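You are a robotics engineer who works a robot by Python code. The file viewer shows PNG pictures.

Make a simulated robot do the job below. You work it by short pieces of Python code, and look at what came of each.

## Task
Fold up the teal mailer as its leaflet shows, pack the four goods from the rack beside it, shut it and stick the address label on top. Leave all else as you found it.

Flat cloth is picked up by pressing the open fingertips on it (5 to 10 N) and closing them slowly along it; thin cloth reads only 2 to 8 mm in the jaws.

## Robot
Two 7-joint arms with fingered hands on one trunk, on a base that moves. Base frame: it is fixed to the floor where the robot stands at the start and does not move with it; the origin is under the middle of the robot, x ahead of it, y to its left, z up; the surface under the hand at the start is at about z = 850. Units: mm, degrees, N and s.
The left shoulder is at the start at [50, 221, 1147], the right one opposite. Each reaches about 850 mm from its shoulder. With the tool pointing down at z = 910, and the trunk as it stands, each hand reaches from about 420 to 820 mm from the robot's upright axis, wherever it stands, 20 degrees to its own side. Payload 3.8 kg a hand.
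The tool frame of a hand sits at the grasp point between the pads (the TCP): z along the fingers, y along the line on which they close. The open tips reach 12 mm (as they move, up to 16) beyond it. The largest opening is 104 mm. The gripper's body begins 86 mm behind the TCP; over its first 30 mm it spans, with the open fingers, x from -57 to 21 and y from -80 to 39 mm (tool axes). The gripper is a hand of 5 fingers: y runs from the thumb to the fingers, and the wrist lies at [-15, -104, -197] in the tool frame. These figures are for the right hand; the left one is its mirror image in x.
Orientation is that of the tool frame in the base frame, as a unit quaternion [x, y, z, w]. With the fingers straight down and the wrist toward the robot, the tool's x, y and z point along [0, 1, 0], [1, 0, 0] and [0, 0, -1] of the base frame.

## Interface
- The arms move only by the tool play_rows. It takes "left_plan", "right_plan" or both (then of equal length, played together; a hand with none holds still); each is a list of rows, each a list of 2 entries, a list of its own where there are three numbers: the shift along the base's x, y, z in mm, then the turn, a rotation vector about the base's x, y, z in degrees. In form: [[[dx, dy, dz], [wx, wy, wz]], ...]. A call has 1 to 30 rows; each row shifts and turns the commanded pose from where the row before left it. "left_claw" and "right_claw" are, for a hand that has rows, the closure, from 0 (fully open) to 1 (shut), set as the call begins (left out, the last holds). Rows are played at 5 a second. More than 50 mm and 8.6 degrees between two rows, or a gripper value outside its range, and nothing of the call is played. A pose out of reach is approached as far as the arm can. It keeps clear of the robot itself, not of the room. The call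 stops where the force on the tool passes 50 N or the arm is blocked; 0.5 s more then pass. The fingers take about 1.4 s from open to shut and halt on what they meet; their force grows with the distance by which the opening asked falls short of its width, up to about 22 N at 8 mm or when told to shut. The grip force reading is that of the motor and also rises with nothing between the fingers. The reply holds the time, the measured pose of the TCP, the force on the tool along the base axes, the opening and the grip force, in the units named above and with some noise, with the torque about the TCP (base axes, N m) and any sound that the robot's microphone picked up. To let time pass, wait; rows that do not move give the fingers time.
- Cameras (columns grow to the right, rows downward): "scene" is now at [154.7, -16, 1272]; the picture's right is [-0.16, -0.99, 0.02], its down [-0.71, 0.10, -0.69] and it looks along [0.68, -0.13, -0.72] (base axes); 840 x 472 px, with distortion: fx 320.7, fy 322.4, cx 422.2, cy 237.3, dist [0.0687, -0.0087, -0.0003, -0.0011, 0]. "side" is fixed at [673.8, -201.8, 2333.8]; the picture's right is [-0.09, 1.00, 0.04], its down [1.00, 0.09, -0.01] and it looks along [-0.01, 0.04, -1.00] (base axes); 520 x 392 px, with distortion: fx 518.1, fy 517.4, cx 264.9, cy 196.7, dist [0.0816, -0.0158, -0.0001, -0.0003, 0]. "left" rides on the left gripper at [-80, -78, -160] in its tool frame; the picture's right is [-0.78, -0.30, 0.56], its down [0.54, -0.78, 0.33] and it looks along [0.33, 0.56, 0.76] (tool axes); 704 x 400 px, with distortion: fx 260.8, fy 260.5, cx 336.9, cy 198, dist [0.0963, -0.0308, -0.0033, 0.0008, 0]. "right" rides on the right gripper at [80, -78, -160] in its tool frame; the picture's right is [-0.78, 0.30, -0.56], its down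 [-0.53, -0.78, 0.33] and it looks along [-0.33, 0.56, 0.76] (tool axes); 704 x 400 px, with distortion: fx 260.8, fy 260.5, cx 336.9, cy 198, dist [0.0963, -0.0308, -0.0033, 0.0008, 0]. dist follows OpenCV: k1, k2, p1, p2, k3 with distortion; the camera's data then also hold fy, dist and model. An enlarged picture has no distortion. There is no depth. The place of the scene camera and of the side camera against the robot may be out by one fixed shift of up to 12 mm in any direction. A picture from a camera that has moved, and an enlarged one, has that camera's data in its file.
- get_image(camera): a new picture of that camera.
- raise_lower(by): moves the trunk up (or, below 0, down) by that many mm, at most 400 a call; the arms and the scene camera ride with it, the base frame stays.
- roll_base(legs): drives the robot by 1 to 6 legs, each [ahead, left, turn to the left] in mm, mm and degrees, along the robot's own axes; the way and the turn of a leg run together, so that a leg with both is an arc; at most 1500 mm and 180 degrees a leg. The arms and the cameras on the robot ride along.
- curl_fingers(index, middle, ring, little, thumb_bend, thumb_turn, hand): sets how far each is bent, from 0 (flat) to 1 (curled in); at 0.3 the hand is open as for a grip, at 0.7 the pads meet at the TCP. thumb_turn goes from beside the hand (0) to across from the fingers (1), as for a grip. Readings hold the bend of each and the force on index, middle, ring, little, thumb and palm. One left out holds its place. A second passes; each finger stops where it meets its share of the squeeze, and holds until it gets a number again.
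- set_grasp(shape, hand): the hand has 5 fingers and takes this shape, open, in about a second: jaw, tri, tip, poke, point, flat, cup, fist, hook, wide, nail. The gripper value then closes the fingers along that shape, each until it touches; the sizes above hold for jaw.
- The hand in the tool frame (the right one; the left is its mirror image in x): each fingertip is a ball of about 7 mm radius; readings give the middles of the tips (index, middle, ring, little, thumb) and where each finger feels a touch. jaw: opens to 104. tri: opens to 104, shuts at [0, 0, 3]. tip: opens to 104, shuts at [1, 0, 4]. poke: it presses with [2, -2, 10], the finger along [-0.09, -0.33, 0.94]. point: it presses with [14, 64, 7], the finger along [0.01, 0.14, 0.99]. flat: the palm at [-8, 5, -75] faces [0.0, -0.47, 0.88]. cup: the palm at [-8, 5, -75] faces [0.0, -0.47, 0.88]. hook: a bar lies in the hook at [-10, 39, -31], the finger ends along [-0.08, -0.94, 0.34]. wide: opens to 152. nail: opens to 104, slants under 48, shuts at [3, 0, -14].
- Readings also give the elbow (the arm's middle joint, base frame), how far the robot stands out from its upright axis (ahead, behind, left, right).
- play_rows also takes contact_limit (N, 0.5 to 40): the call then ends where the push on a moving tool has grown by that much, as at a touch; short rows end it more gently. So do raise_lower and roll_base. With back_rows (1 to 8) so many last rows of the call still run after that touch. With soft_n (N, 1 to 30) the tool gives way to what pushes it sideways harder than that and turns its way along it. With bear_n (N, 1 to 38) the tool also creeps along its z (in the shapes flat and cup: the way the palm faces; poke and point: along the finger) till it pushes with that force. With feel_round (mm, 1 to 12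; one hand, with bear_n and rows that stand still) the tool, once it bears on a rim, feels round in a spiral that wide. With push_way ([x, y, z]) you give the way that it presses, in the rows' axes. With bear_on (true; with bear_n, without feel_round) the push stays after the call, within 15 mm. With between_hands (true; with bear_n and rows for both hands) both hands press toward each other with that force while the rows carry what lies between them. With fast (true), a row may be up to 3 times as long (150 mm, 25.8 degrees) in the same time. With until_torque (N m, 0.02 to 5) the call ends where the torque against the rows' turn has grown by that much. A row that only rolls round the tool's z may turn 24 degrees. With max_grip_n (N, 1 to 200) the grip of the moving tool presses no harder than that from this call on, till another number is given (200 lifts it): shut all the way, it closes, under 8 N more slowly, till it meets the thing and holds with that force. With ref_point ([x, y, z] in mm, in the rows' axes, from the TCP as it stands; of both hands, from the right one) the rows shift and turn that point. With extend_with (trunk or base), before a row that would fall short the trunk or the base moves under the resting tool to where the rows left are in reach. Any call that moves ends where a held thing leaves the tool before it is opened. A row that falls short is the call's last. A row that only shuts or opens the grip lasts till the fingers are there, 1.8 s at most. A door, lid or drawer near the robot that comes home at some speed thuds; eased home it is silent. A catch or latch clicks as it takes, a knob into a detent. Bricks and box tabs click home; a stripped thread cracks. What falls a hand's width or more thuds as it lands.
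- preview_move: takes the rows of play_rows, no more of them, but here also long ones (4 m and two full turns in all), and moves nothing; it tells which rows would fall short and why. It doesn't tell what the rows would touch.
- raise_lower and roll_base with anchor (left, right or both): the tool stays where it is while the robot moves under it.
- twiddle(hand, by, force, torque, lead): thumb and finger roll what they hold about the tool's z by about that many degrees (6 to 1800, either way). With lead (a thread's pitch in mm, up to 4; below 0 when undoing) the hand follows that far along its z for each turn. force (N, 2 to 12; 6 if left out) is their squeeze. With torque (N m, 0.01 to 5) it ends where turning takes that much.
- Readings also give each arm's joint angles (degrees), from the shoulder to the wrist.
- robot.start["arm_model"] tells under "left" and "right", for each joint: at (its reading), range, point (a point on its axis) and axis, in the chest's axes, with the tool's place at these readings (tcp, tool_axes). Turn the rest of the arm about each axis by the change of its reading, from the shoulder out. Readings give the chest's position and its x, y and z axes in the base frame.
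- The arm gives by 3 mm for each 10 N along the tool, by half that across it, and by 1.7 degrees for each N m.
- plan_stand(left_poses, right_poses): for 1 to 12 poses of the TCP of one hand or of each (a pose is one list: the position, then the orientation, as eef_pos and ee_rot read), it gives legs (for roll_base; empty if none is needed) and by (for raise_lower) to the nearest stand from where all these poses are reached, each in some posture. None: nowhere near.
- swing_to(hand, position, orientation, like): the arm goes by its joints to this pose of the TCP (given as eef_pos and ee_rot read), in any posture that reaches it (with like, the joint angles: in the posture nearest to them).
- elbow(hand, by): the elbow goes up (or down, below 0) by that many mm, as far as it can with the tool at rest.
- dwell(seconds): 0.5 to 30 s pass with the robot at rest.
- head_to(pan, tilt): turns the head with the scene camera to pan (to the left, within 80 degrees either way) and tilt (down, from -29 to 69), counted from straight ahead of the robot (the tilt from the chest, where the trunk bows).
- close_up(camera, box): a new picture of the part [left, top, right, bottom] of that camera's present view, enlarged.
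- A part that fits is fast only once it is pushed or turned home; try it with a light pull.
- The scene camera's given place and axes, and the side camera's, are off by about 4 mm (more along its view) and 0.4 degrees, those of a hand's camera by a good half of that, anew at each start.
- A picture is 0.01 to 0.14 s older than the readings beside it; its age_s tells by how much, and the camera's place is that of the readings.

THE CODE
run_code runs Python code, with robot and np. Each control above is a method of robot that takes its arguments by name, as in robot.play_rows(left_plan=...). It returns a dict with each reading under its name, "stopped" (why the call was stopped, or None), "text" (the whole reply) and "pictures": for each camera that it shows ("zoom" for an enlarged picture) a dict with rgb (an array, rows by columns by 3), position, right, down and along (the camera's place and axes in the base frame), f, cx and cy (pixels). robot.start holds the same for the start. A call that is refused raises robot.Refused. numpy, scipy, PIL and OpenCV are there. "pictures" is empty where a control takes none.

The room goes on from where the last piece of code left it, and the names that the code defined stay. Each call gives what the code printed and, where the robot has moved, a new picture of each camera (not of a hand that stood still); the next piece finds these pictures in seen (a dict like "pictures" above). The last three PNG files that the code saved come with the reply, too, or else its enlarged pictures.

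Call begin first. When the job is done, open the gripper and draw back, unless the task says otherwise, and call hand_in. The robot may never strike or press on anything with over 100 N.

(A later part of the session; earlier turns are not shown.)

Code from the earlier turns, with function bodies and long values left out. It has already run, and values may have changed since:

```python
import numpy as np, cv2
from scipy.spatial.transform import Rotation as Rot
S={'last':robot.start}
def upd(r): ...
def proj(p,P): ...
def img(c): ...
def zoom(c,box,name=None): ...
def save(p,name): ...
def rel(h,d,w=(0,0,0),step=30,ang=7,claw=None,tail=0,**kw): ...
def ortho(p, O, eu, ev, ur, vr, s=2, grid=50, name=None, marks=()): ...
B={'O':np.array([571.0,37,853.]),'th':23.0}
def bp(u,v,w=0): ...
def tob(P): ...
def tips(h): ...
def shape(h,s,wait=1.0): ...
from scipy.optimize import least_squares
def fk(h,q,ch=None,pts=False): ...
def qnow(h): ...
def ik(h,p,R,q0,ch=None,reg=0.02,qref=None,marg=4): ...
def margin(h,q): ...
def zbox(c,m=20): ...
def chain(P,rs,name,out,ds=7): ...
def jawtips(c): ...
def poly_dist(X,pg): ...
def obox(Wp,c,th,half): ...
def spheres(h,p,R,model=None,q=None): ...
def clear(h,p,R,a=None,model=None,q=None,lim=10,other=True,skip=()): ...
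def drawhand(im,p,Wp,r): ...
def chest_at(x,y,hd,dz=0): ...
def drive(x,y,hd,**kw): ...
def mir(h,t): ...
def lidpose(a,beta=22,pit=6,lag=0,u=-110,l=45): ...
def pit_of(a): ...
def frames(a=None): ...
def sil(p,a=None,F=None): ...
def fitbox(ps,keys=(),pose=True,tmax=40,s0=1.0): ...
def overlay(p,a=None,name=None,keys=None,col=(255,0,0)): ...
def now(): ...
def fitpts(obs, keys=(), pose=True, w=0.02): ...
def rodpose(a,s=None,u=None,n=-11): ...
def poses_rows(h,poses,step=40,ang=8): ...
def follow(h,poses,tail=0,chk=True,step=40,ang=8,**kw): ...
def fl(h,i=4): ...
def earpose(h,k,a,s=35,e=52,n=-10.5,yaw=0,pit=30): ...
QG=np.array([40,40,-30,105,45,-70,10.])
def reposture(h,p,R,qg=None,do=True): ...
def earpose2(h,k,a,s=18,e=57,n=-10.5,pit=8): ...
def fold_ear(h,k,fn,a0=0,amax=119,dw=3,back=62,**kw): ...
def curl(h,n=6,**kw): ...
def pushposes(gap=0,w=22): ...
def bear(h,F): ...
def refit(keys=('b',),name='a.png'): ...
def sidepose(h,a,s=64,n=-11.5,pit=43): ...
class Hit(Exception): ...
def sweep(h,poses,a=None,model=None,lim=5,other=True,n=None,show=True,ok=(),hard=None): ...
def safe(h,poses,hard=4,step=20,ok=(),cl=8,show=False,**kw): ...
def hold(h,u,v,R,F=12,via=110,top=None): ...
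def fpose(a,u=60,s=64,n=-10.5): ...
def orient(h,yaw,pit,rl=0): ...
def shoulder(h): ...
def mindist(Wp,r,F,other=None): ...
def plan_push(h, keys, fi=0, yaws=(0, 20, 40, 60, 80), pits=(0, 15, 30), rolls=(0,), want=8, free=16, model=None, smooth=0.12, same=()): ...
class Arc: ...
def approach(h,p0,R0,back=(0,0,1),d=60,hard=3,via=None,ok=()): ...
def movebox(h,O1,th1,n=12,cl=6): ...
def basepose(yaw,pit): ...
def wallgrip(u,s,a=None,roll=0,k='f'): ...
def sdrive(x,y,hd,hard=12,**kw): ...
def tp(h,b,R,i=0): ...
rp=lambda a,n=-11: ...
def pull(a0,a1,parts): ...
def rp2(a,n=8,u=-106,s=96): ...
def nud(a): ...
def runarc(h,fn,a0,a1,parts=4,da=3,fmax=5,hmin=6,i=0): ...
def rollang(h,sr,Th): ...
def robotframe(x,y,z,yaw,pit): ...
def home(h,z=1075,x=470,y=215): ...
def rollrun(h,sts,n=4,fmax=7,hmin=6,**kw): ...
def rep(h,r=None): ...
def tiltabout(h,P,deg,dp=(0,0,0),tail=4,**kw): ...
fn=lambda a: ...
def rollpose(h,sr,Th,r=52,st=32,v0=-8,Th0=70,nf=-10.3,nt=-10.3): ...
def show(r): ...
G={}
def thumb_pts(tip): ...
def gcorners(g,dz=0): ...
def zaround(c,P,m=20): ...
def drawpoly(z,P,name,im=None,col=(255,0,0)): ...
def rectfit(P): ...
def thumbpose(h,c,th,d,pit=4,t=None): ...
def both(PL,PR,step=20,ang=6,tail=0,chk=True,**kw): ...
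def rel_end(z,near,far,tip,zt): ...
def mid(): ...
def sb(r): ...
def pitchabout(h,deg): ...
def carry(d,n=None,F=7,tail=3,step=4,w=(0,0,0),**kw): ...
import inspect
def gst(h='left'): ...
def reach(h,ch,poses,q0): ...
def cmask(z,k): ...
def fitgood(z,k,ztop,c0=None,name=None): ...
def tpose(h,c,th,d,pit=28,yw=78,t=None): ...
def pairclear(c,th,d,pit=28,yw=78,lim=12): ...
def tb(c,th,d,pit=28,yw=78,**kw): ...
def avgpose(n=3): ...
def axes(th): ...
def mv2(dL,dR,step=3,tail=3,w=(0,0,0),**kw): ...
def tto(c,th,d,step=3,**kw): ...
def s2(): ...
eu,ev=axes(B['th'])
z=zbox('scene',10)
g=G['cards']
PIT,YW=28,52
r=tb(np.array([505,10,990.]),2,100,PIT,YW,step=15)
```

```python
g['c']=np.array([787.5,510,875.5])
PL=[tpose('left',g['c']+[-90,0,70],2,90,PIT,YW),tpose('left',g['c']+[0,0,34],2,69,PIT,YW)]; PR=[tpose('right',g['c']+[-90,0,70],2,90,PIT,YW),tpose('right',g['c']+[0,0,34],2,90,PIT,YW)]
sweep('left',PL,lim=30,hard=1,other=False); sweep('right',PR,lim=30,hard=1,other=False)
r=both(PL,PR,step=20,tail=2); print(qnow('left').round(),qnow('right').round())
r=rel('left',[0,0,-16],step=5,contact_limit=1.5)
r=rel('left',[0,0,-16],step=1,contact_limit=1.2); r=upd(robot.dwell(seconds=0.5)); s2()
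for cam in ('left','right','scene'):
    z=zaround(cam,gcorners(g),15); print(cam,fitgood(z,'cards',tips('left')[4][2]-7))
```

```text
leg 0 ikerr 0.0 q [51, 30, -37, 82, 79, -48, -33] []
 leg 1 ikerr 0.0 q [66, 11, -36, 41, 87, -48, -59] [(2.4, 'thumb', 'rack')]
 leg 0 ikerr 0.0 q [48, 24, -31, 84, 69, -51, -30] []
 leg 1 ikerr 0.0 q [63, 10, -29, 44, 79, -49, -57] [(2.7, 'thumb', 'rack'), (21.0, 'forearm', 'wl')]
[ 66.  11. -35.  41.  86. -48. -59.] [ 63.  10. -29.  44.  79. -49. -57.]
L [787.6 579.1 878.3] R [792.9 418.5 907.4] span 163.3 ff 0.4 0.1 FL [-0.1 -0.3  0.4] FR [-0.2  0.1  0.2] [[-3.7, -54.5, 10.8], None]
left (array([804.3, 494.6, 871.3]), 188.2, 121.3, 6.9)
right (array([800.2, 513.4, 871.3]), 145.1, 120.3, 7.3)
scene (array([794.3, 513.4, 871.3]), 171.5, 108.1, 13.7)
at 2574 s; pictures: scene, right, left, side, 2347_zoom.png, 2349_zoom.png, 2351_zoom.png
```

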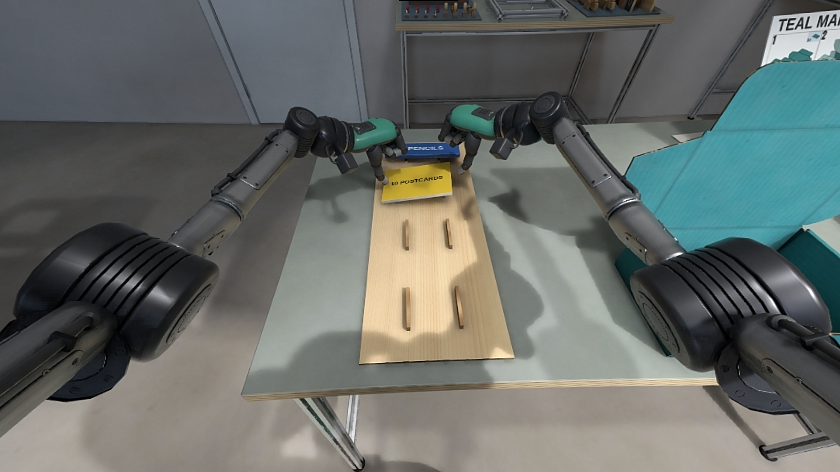

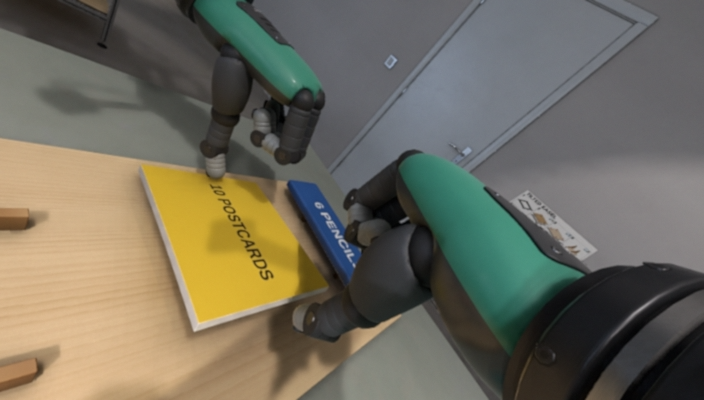

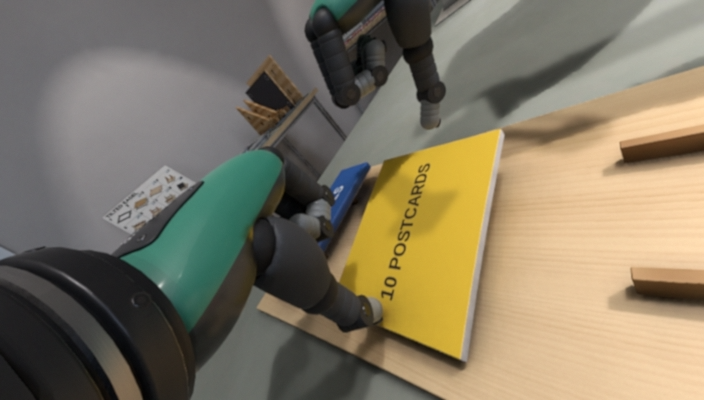

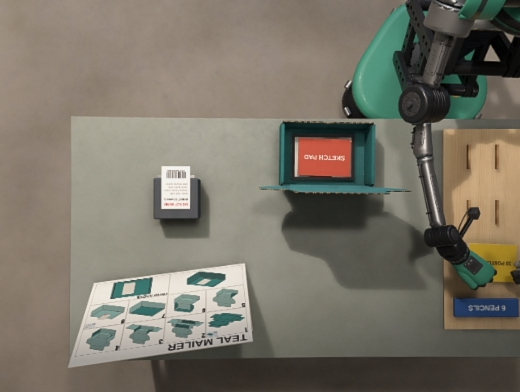

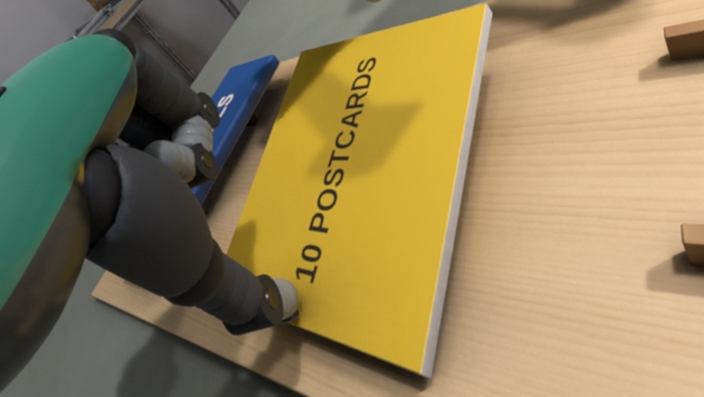

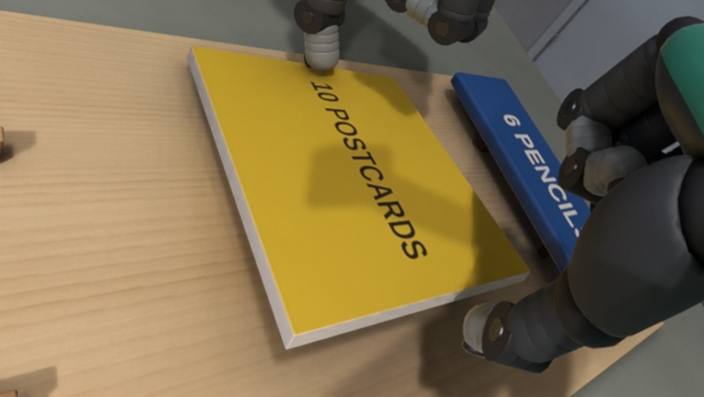

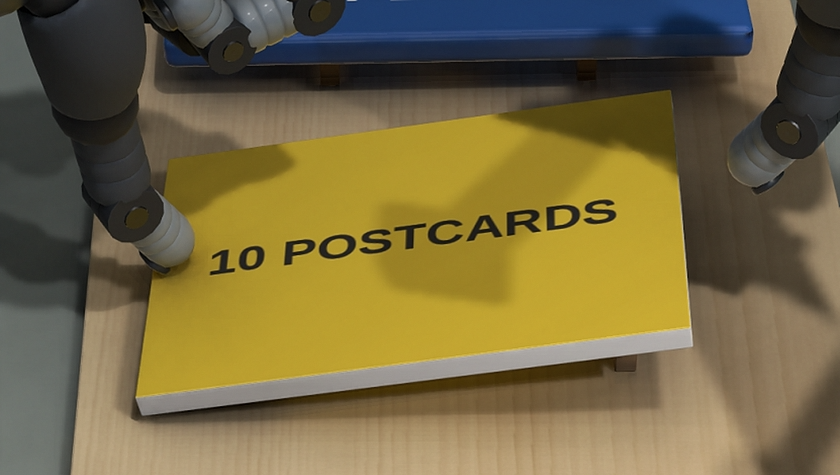

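```python
r=rel('left',[0,0,9],step=1,tail=2); r=rel('left',[0,20,16],step=6,tail=2); s2()
Zc={cam:zaround(cam,gcorners(g),15) for cam in ('left','right','scene')}
def fitgood2(z,k,zt):
    # robust: largest blob only
    g=G[k]; c0=g['c']; zz=dict(z); zz['rgb']=np.repeat((cmask(z,k)*255).astype(np.uint8)[...,None],3,2)
    im=ortho(zz,[c0[0],c0[1],zt],[0,-1,0],[1,0,0],(-130,130),(-110,110),s=3,grid=0)[...,0]>127
    im=cv2.morphologyEx(im.astype(np.uint8),cv2.MORPH_OPEN,np.ones((7,7)))
    n,lab,stt,_=cv2.connectedComponentsWithStats(im); i=1+np.argmax(stt[1:,4])
    yy,xx=np.nonzero(lab==i); pts=np.c_[c0[0]+110-yy/3,c0[1]-(-130+xx/3)].astype(np.float32)
    (cx,cy),(a,b),an=cv2.minAreaRect(pts)
    if a>b: a,b,an=b,a,an+90
    return np.array([cx,cy,zt]).round(1),round(b,1),round(a,1),round((an+90)%180-90,1)
for zt in (874,877):
    for cam,z in Zc.items(): print(cam,fitgood2(z,'cards',zt))
```

```text
L [787.7 598.4 902.9] R [792.9 418.5 907.4] span 180.1 ff 0.0 0.0 FL [0.4 0.2 0.3] FR [-0.2  0.4  0.2] [None, None]
left (array([790.5, 506.1, 874. ]), 149.3, 105.9, 1.9)
right (array([789.5, 511.3, 874. ]), 150.7, 106.4, 1.9)
scene (array([783.3, 513.2, 874. ]), 148.9, 104.8, 1.9)
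left (array([788.1, 508.4, 877. ]), 146.4, 103.9, 1.9)
right (array([787.3, 509. , 877. ]), 148.0, 104.6, 1.8)
scene (array([779.4, 513. , 877. ]), 147.9, 104.0, 1.9)
at 2578 s; pictures: scene, left, side, 2356_zoom.png, 2358_zoom.png, 2360_zoom.png
```

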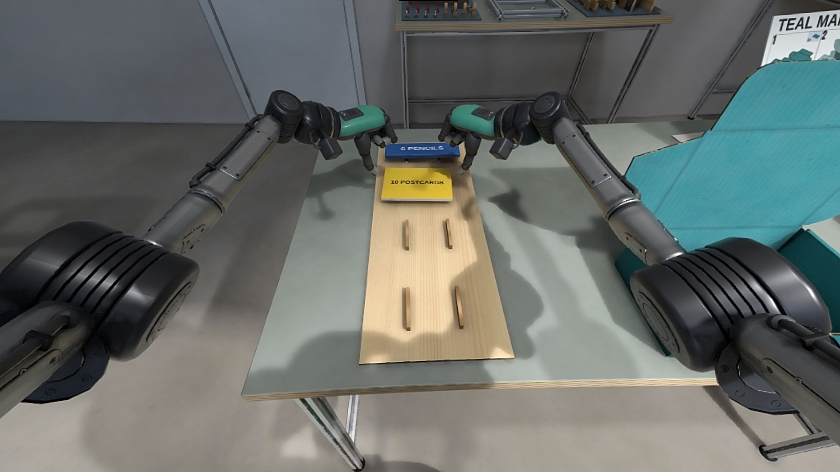

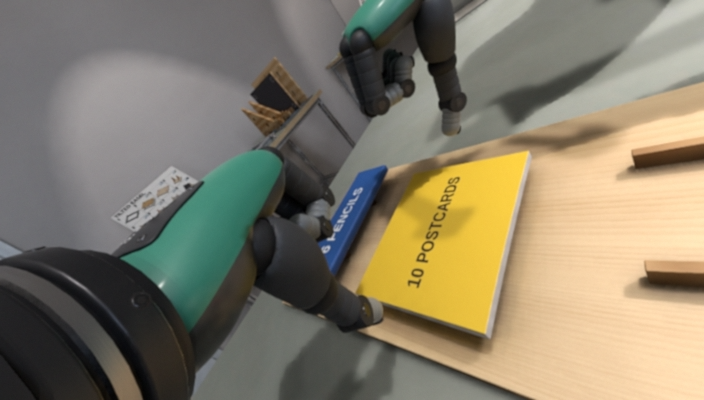

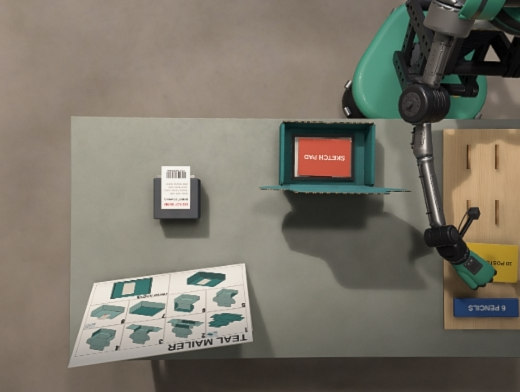

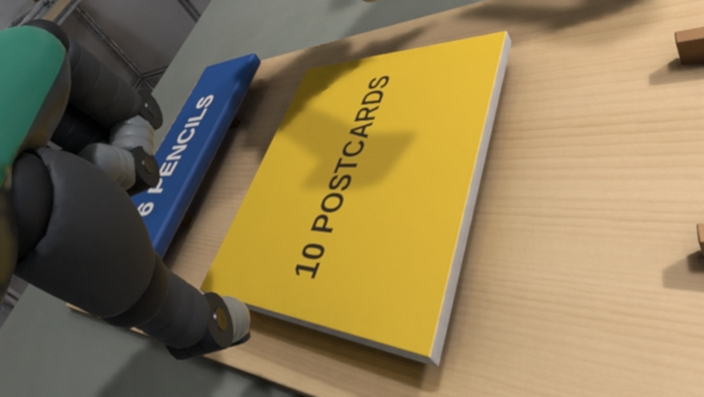

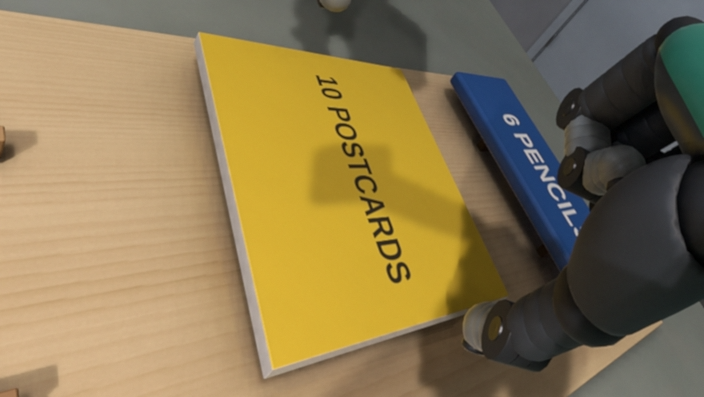

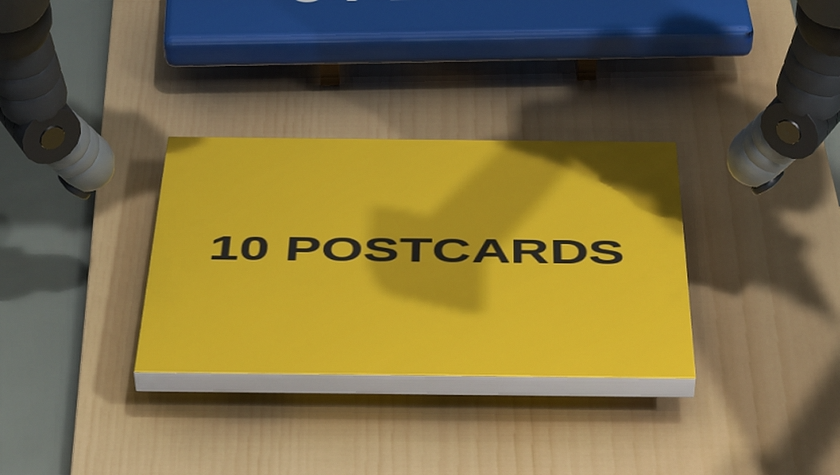

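```python
c=np.array([788.5,508.7,870.5]); eu,ev=axes(1.9)
r=tto(c,1.9,89,step=4,contact_limit=2); s2()
r=tto(c,1.9,83,step=2); s2()
for k in range(8):
    r=mv2(eu*1.7,-eu*1.7); 
    if min(r['left_finger forces'][4],r['right_finger forces'][4])>4.2: break
s2()
r=mv2([0,0,9],[0,0,9],step=2); s2()
z0=zaround('scene',gcorners(g),15); save(z0,'a.png')
r=upd(robot.dwell(seconds=6)); s2()
z1=zaround('scene',gcorners(g),15); save(z1,'b.png')
```

```text
L [784.9 597.5 869.7] R [792.6 420.8 871.3] span 176.9 ff 0.1 0.1 FL [ 0.1  0.1 -0.1] FR [ 0.2 -0.4 -0.2] [None, None]
L [785.4 591.5 873.1] R [789.4 425.7 872.8] span 165.9 ff 0.0 0.1 FL [ 0.2  0.3 -0.1] FR [ 0.2 -0.6  0. ] [None, None]
L [788.9 587.6 869.8] R [787.9 427.7 870.9] span 159.9 ff 5.0 5.0 FL [-0.2  4.8  0.8] FR [ 0.5 -4.9  2. ] [[1.3, -50.8, 4.1], [-0.5, -49.8, 3.6]]
L [787.  587.1 877.3] R [788.1 428.2 879. ] span 158.9 ff 4.9 4.9 FL [-0.1  4.6 -0.3] FR [ 0.  -4.7 -0.5] [[1.2, -50.0, 4.4], [-1.5, -49.8, 4.3]]
L [787.  587.1 877.3] R [788.2 428.1 879.1] span 159.0 ff 5.0 5.0 FL [-0.2  4.8 -0.2] FR [ 0.  -4.8 -0.3] [[1.2, -49.7, 4.4], [-0.8, -50.2, 3.9]]
at 2600 s; pictures: scene, right, left, side, a.png, b.png
```

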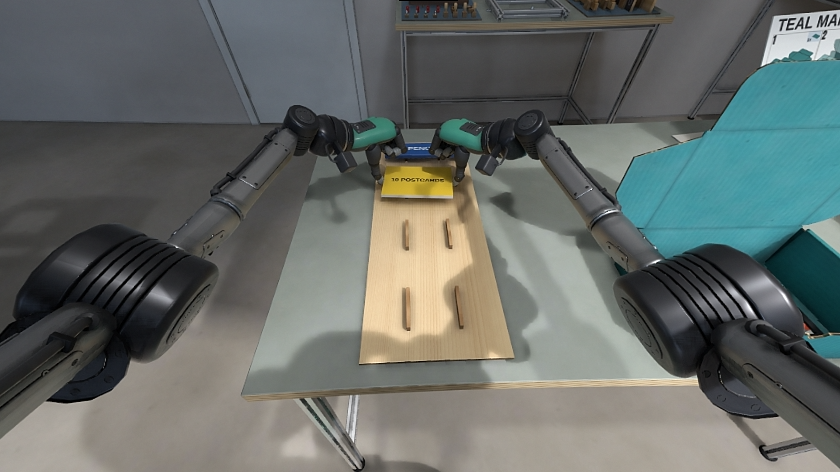

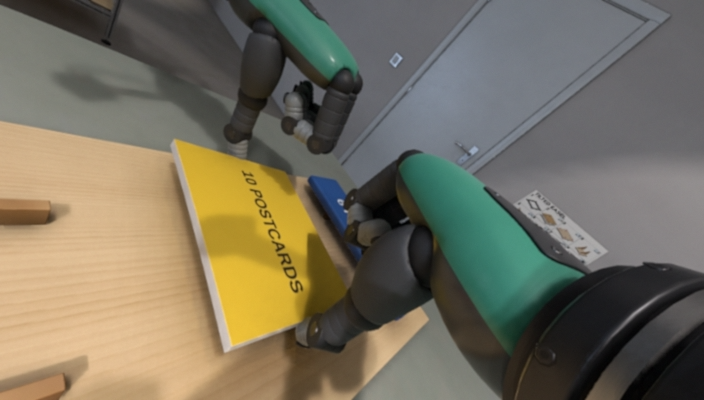

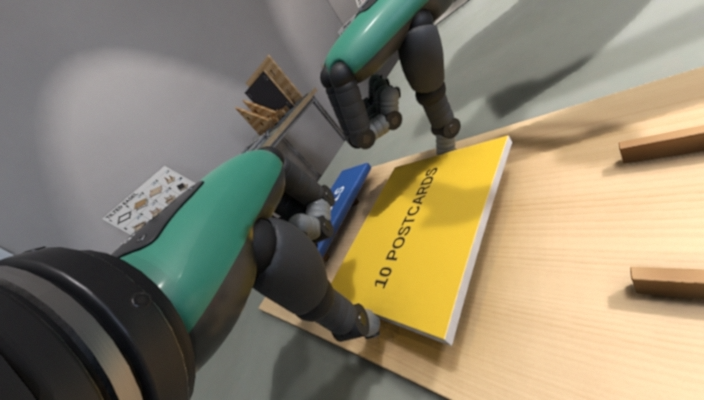

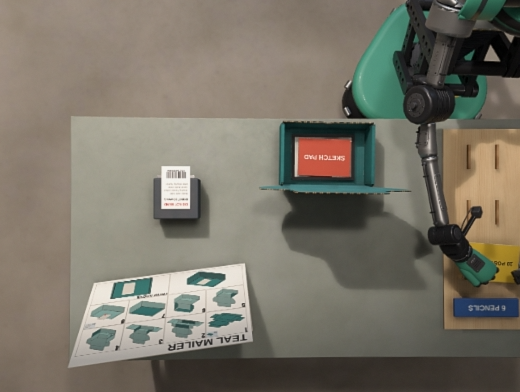

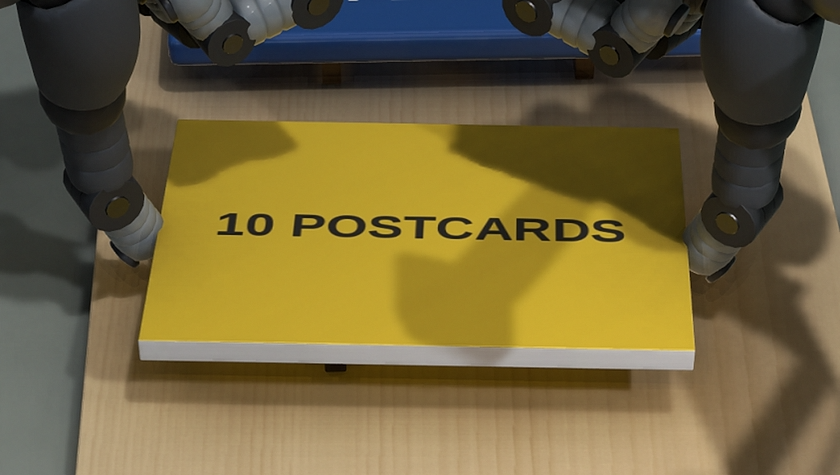

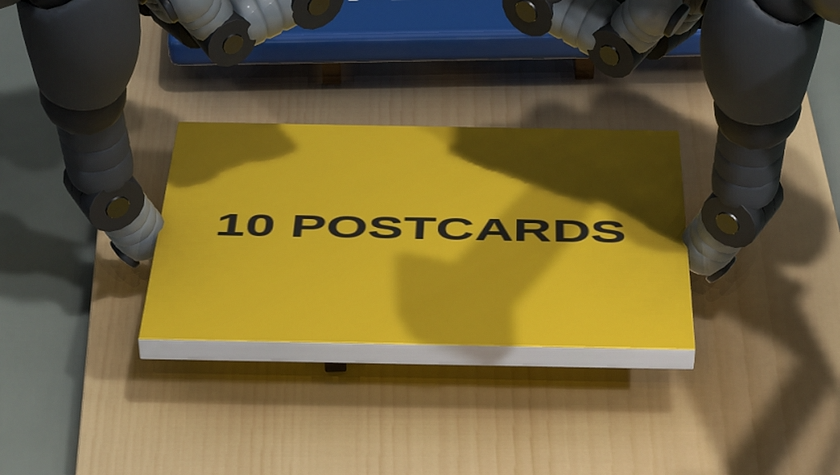

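```python
d=np.array([0,0,14.]); r=mv2(d,d,step=5,tail=0)
d=np.array([-150,-10,8.]); r=mv2(d,d,step=14,tail=0)
d=np.array([-68,-5,66.]); r=mv2(d,d,step=12,tail=3); s2()
bx,by,bh=S['last']['robot x, y, heading']; dth=B['th']-1.9
off=Rot.from_euler('z',dth,degrees=True).apply(mid()-[bx,by,0]); tgt=bp(0,-16,0)-off; print(tgt)
sdrive(10,by,bh+dth); sdrive(tgt[0],tgt[1],S['last']['robot x, y, heading'][2]); r=upd(robot.dwell(seconds=0.5)); s2(); print(tob(mid()).round(1))
z=zbox('side',10); save(z,'a.png'); z=zbox('scene',10); save(z,'b.png')
```

```text
L [567.8 573.2 968.1] R [570.5 414.7 967.9] span 158.5 ff 5.2 5.1 FL [-0.   5.2 -0.4] FR [-0.4 -5.2 -0.3] [[0.8, -51.2, 1.6], [-0.6, -51.6, 3.4]]
[  33.63327018  -28.08551108 -115.00959881]
base [18.7, 468.7, 5.1] None left_touch: [-, -, -, -, [2.0, -50.5, 2.8]] / right_touch: [-, -, -, -, [-1.7, -50.9, 3.3]] / stops so far: 1, the hardest at 53 N
base [28.5, -32.8, 5.2] None left_touch: [-, -, -, -, [2.7, -51.7, 3.4]] / right_touch: [-, -, -, -, [-1.0, -51.3, 3.4]] / stops so far: 1, the hardest at 53 N
L [504.6  93.5 967.1] R [513.4 -63.9 968.3] span 157.6 ff 5.1 5.0 FL [-0.3  5.3 -0.2] FR [ 0.6 -5.1 -0.2] [[2.5, -51.1, 2.8], [-0.5, -50.4, 4.3]]
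[  1.1 -22.2 114.7]
at 2614 s; pictures: scene, right, left, side, a.png, b.png
```

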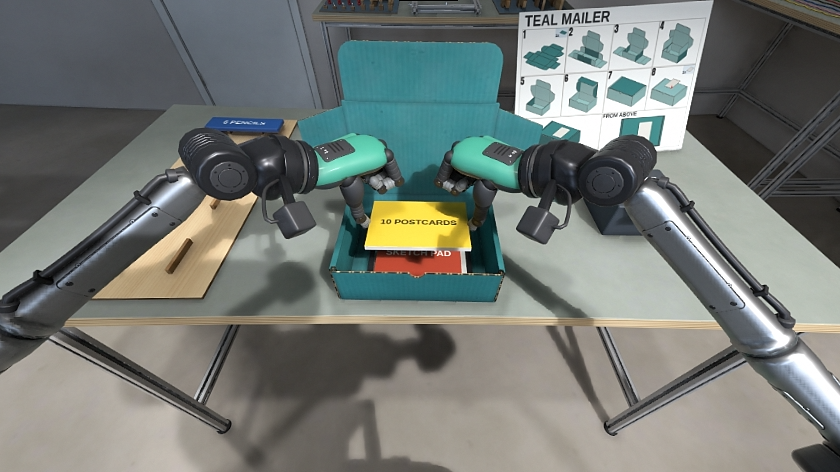

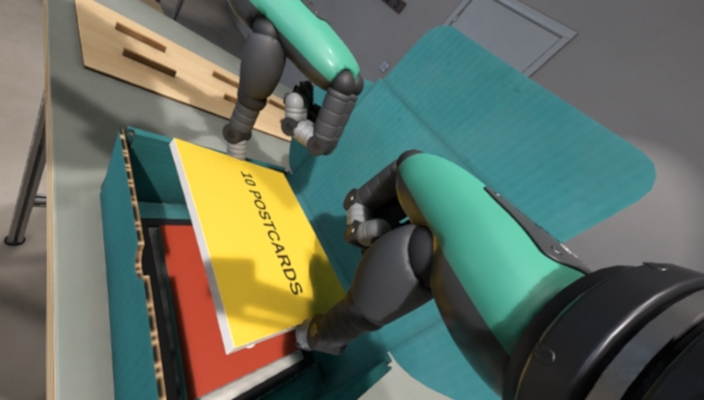

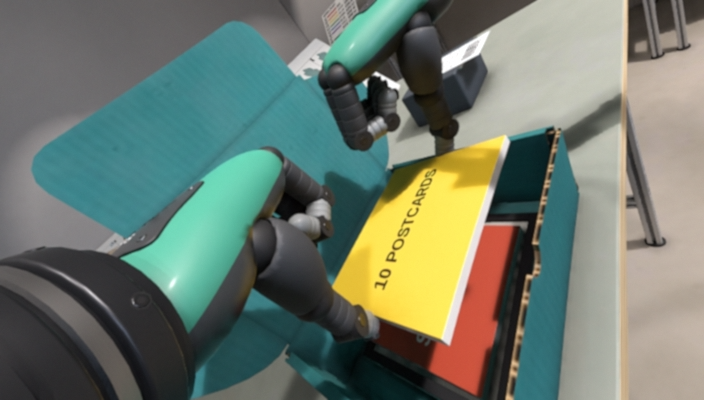

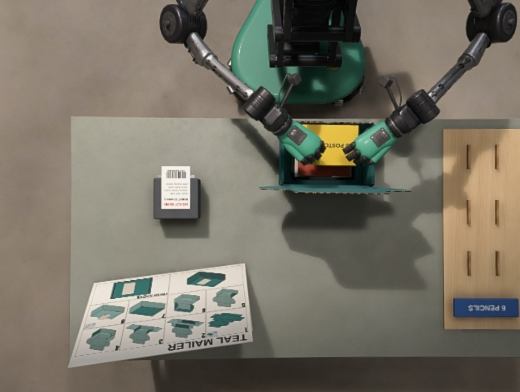

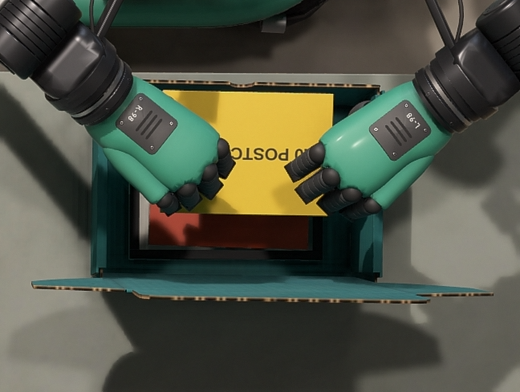

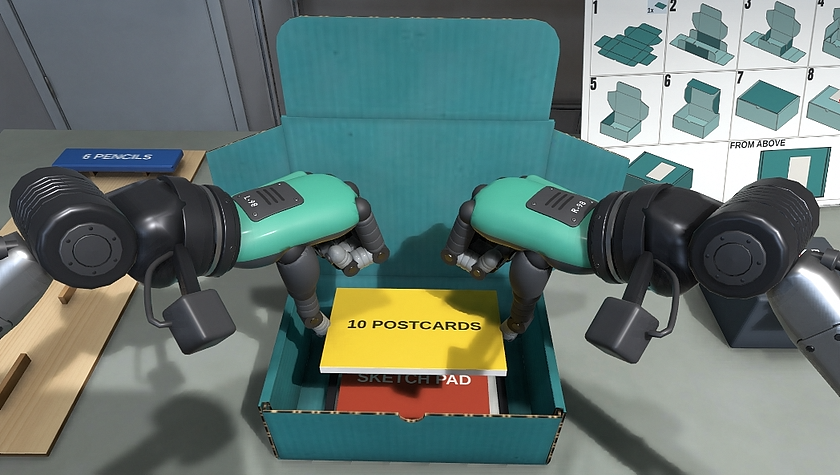

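```python
d=bp(-1,2,112)-mid(); r=mv2(d,d,step=7,tail=2)
d=bp(-1,2,38)-mid(); r=mv2(d,d,step=7,tail=3,contact_limit=3); s2(); print(tob(mid()).round(1))
r=mv2([0,0,-22],[0,0,-22],step=1,tail=0,contact_limit=1.2); r=upd(robot.dwell(seconds=0.5)); s2(); print(tob(tips('left')[4]).round(1),tob(tips('right')[4]).round(1))
```

```text
L [527.8  97.8 890.1] R [537.8 -60.9 890.9] span 159.0 ff 5.1 5.2 FL [-0.5  4.5 -0.4] FR [ 0.3 -4.9 -0. ] [[1.3, -49.5, 4.3], [-1.4, -50.7, 3.0]]
[-0.8  1.9 37.5]
stopped: stopped in row 18 (left hand): the force on the tool changed by as much as was asked; the comma
L [528.3  97.8 874.1] R [538.2 -61.7 875.1] span 159.8 ff 6.0 4.9 FL [-0.4  4.8  0.8] FR [-0.3 -4.5  0. ] [[1.2, -53.2, 4.0], [-1.3, -50.7, 3.2]]
[-80.3   3.   21.1] [79.5  1.5 22.1]
at 2624 s; pictures: scene, right, left, side
```

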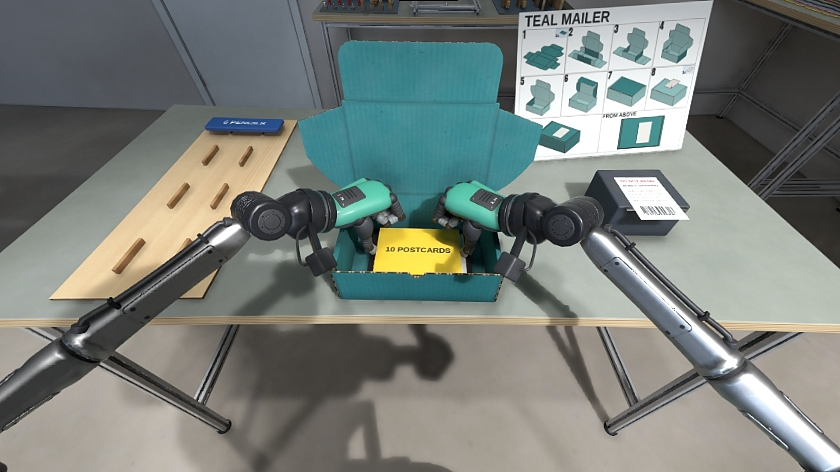

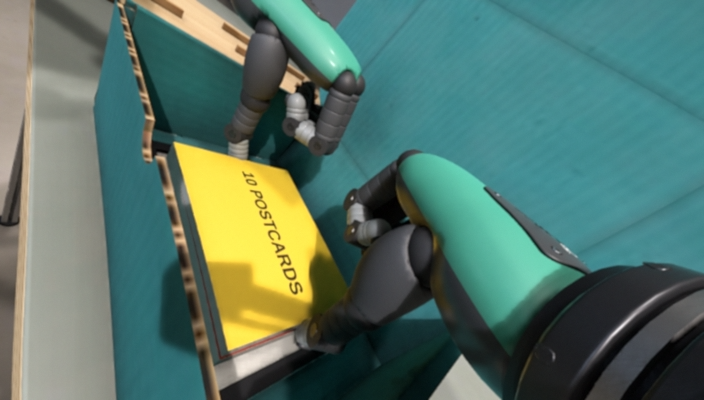

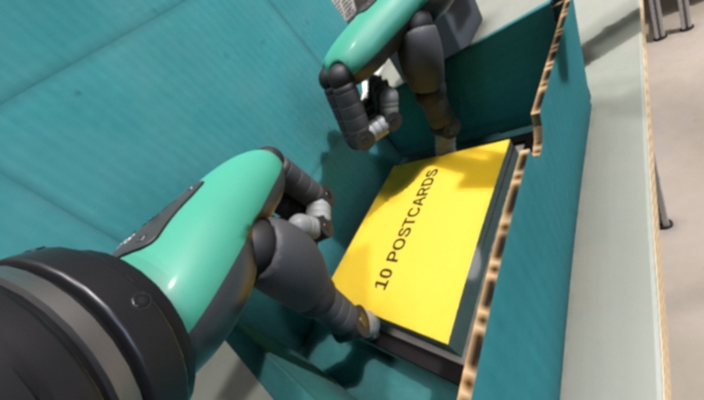

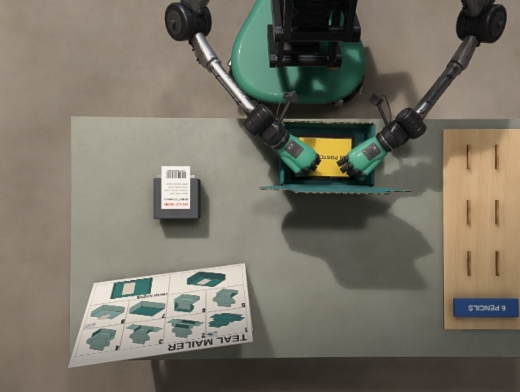

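```python
eu,ev=axes(B['th'])
r=mv2(-eu*9+[0,0,0.5],eu*9+[0,0,0.5],step=1.5); s2()
r=mv2(-eu*7,eu*7,step=1); s2(); print(tob(tips('left')[4]).round(1),tob(tips('right')[4]).round(1))
r=mv2([0,0,14],[0,0,14],step=3); s2()
if max(r['left_finger forces'][4],r['right_finger forces'][4])<0.4:
    r=mv2([0,0,90],[0,0,90],step=12,tail=0)
    r=mv2(-eu*50-ev*10+[0,0,20],eu*50-ev*10+[0,0,20],step=15)
z=zbox('side',10); save(z,'a.png'); z=zbox('scene',10); save(z,'b.png')
g=G['pencils']
for st_ in ((100,330,-20),(110,330,-30),(120,350,-35),(120,380,-40),(130,300,-20)):
    ch=chest_at(*st_); print(st_,[reach('left',ch,[([915,504,872],basepose(5.4,pt))],QG) for pt in (0,5)])
```

```text
L [527.9  98.4 873.9] R [538.  -61.5 876.6] span 160.2 ff 1.2 1.2 FL [-0.1  1.4 -0. ] FR [ 0.1 -0.9 -0.3] [[-3.1, -45.0, 4.3], [1.9, -45.1, 4.2]]
L [527.  101.8 876. ] R [538.8 -66.5 877.7] span 168.7 ff 0.0 0.0 FL [-0.2  0.1 -0.2] FR [ 0.  -0.2  0.2] [None, None]
[-84.4   2.1  23. ] [84.3  1.8 24.7]
L [527.9 104.  891.3] R [538.1 -67.7 890.1] span 172.0 ff 0.0 0.1 FL [ 0.   0.  -0.1] FR [ 0.2  0.1 -0.2] [None, None]
(100, 330, -20) [[(np.float64(0.0), 34, [67, 30, -33, 36, 30, -56, 22])], [(np.float64(0.0), 44, [61, 33, -31, 46, 26, -55, 27])]]
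(110, 330, -30) [[(np.float64(0.0), 51, [47, 48, -22, 60, 33, -63, 30])], [(np.float64(0.0), 55, [42, 49, -19, 66, 29, -60, 34])]]
(120, 350, -35) [[(np.float64(0.0), 49, [36, 55, -15, 70, 34, -65, 36])], [(np.float64(0.0), 53, [30, 55, -11, 75, 30, -62, 39])]]
(120, 380, -40) [[(np.float64(0.0), 48, [27, 59, -9, 74, 35, -66, 40])], [(np.float64(0.0), 51, [21, 56, -3, 79, 28, -64, 42])]]
(130, 300, -20) [[(np.float64(0.0), 52, [56, 38, -28, 55, 31, -62, 25])], [(np.float64(0.0), 56, [51, 40, -26, 61, 27, -59, 29])]]
at 2633 s; pictures: scene, right, left, side, a.png, b.png
```

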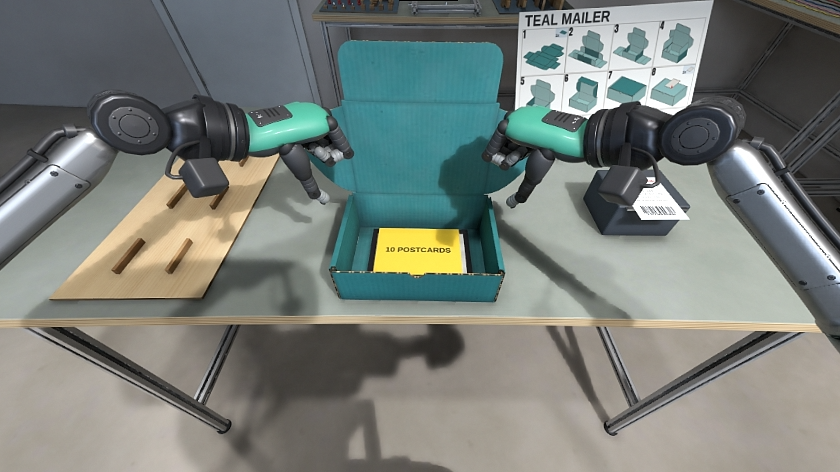

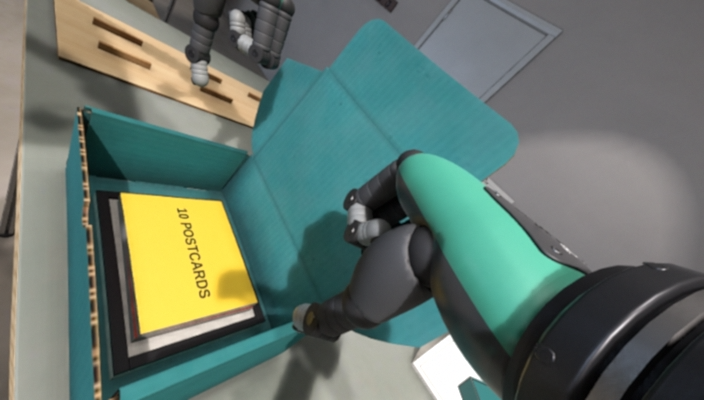

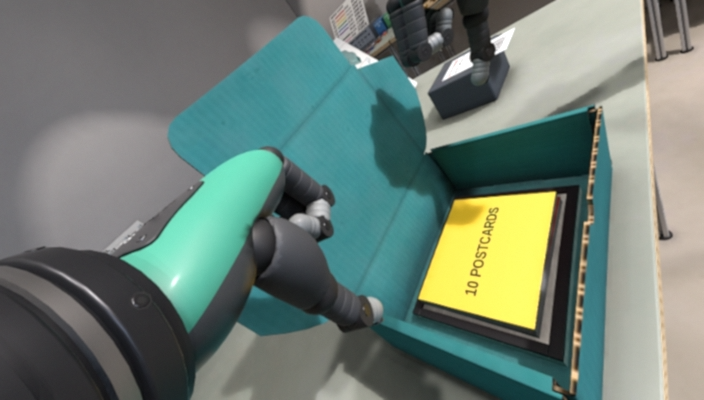

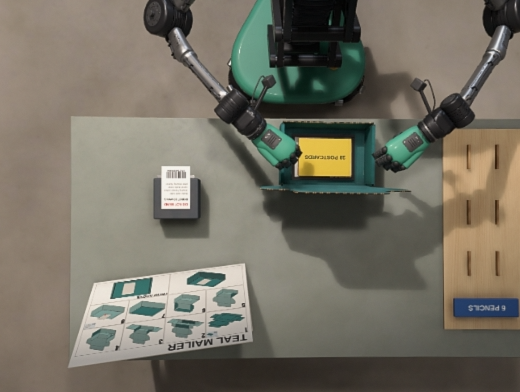

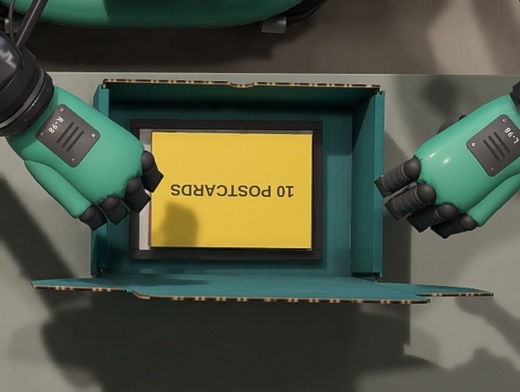

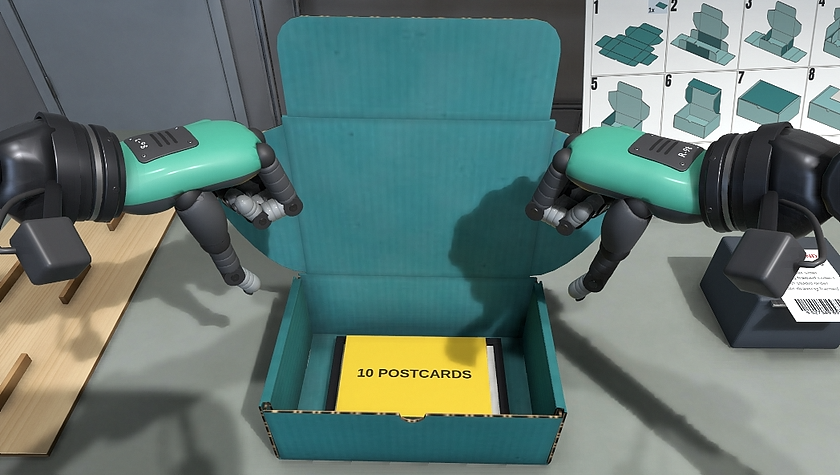

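```python
p=img('side')
obs=[((360,62),(8.9,30.2,2.6)),((480,94),(86.1,468.1,2.9)),((412,78),(54.4,240.5,2.1))]
def f(X):
    out=[]
    for uv,(bx,by,bh) in obs:
        P=Rot.from_euler('z',bh,degrees=True).apply(X)+[bx,by,0]; out+=list(proj(p,P)[0]-uv)
    return out
s=least_squares(f,[150,100,600]); print(s.x.round(),np.round(s.fun,1))
safe('right',[robotframe(490,-240,1020,25,20),robotframe(470,-330,1050,-5,12),robotframe(420,-450,1050,-30,5),robotframe(340,-540,1050,-45,5)],hard=10,step=30,cl=None)
safe('left',[robotframe(490,250,1010,-10,12),robotframe(480,280,1000,10,0)],hard=10,step=30,cl=None)
shape('left','jaw'); rel('left',[0,0,0],tail=5,claw=0.27,max_grip_n=200); print(S['last']['left_fingertips'],S['last']['left_grip_width'])
```

```text
[133. 129. 492.] [-1.7 -0.9 -1.5 -0.6  3.2  1.5]
[[-5.6, 44.8, 3.7], [11.5, 44.7, 4.2], [28.5, 44.8, 0.0], [42.8, 47.6, -14.0], [0.0, -45.9, 2.5]] 76.0
at 2645 s; pictures: scene, right, left, side
```

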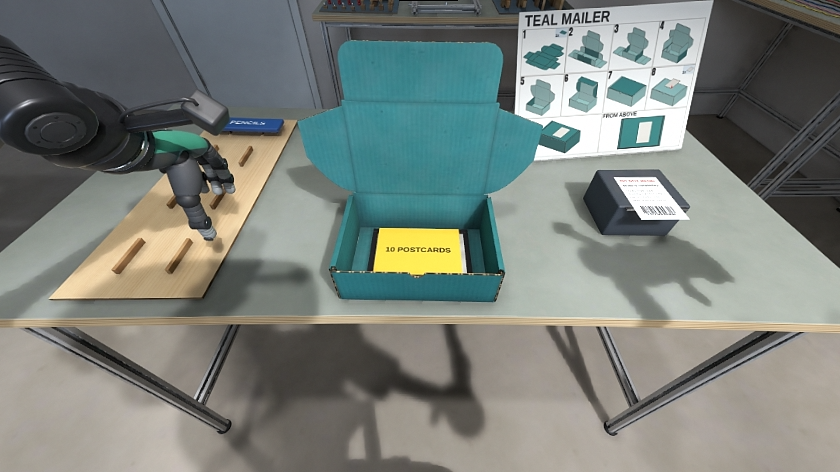

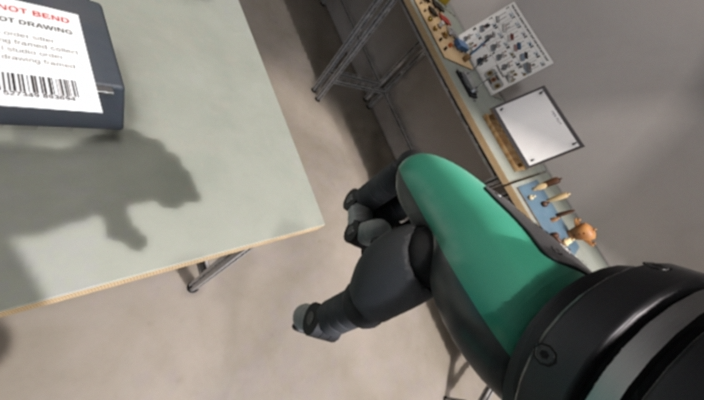

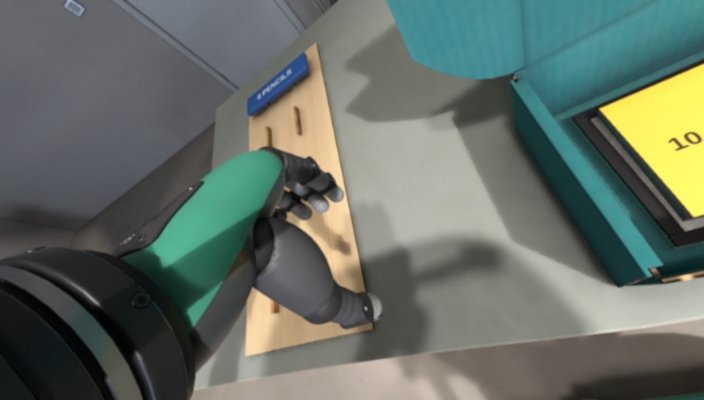

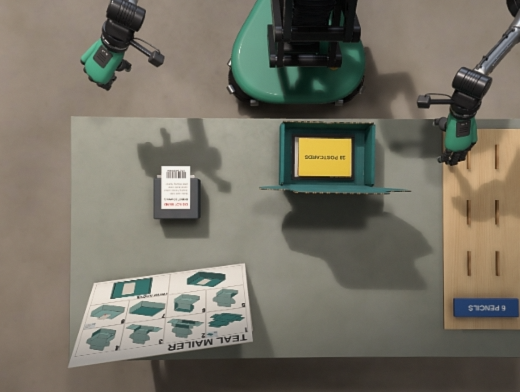

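```python
safe('left',[robotframe(440,420,990,28,0)],hard=10,step=30,cl=None)
sdrive(30,330,-27); sdrive(108,330,-27); upd(robot.head_to(pan=38,tilt=35))
g['c']=np.array([915,504,877.]); Rg=basepose(g['th'],0)
safe('left',[(np.array([800,510,960.]),Rg)],hard=10,step=30,cl=None,show=True)
Zc={cam:zaround(cam,gcorners(g),15) for cam in ('left','scene','side')}
for zt in (876,880):
    for cam,z in Zc.items(): print(cam,fitgood2(z,'pencils',zt))
for cam,n in (('left','a.png'),('scene','b.png')): drawpoly(Zc[cam],gcorners(g),n,col=(0,255,0))
```

```text
base [34.6, 325.1, -27.6] None stops so far: 1, the hardest at 53 N
base [106.3, 331.3, -27.7] None stops so far: 1, the hardest at 53 N
 leg 0 ikerr 0.0 q [34, 70, -21, 99, 46, -76, 49] []
left (array([914.9, 501.9, 876. ]), 177.2, 54.6, 5.0)
scene (array([906.5, 487. , 876. ]), 136.5, 62.4, 4.7)
side (array([910.2, 507.4, 876. ]), 181.4, 52.4, 5.0)
left (array([911.9, 500.6, 880. ]), 174.4, 53.7, 4.9)
scene (array([900.6, 485.6, 880. ]), 135.3, 61.8, 4.7)
side (array([909.6, 505.5, 880. ]), 180.9, 52.3, 5.1)
at 2654 s; pictures: scene, right, left, side, a.png, b.png
```

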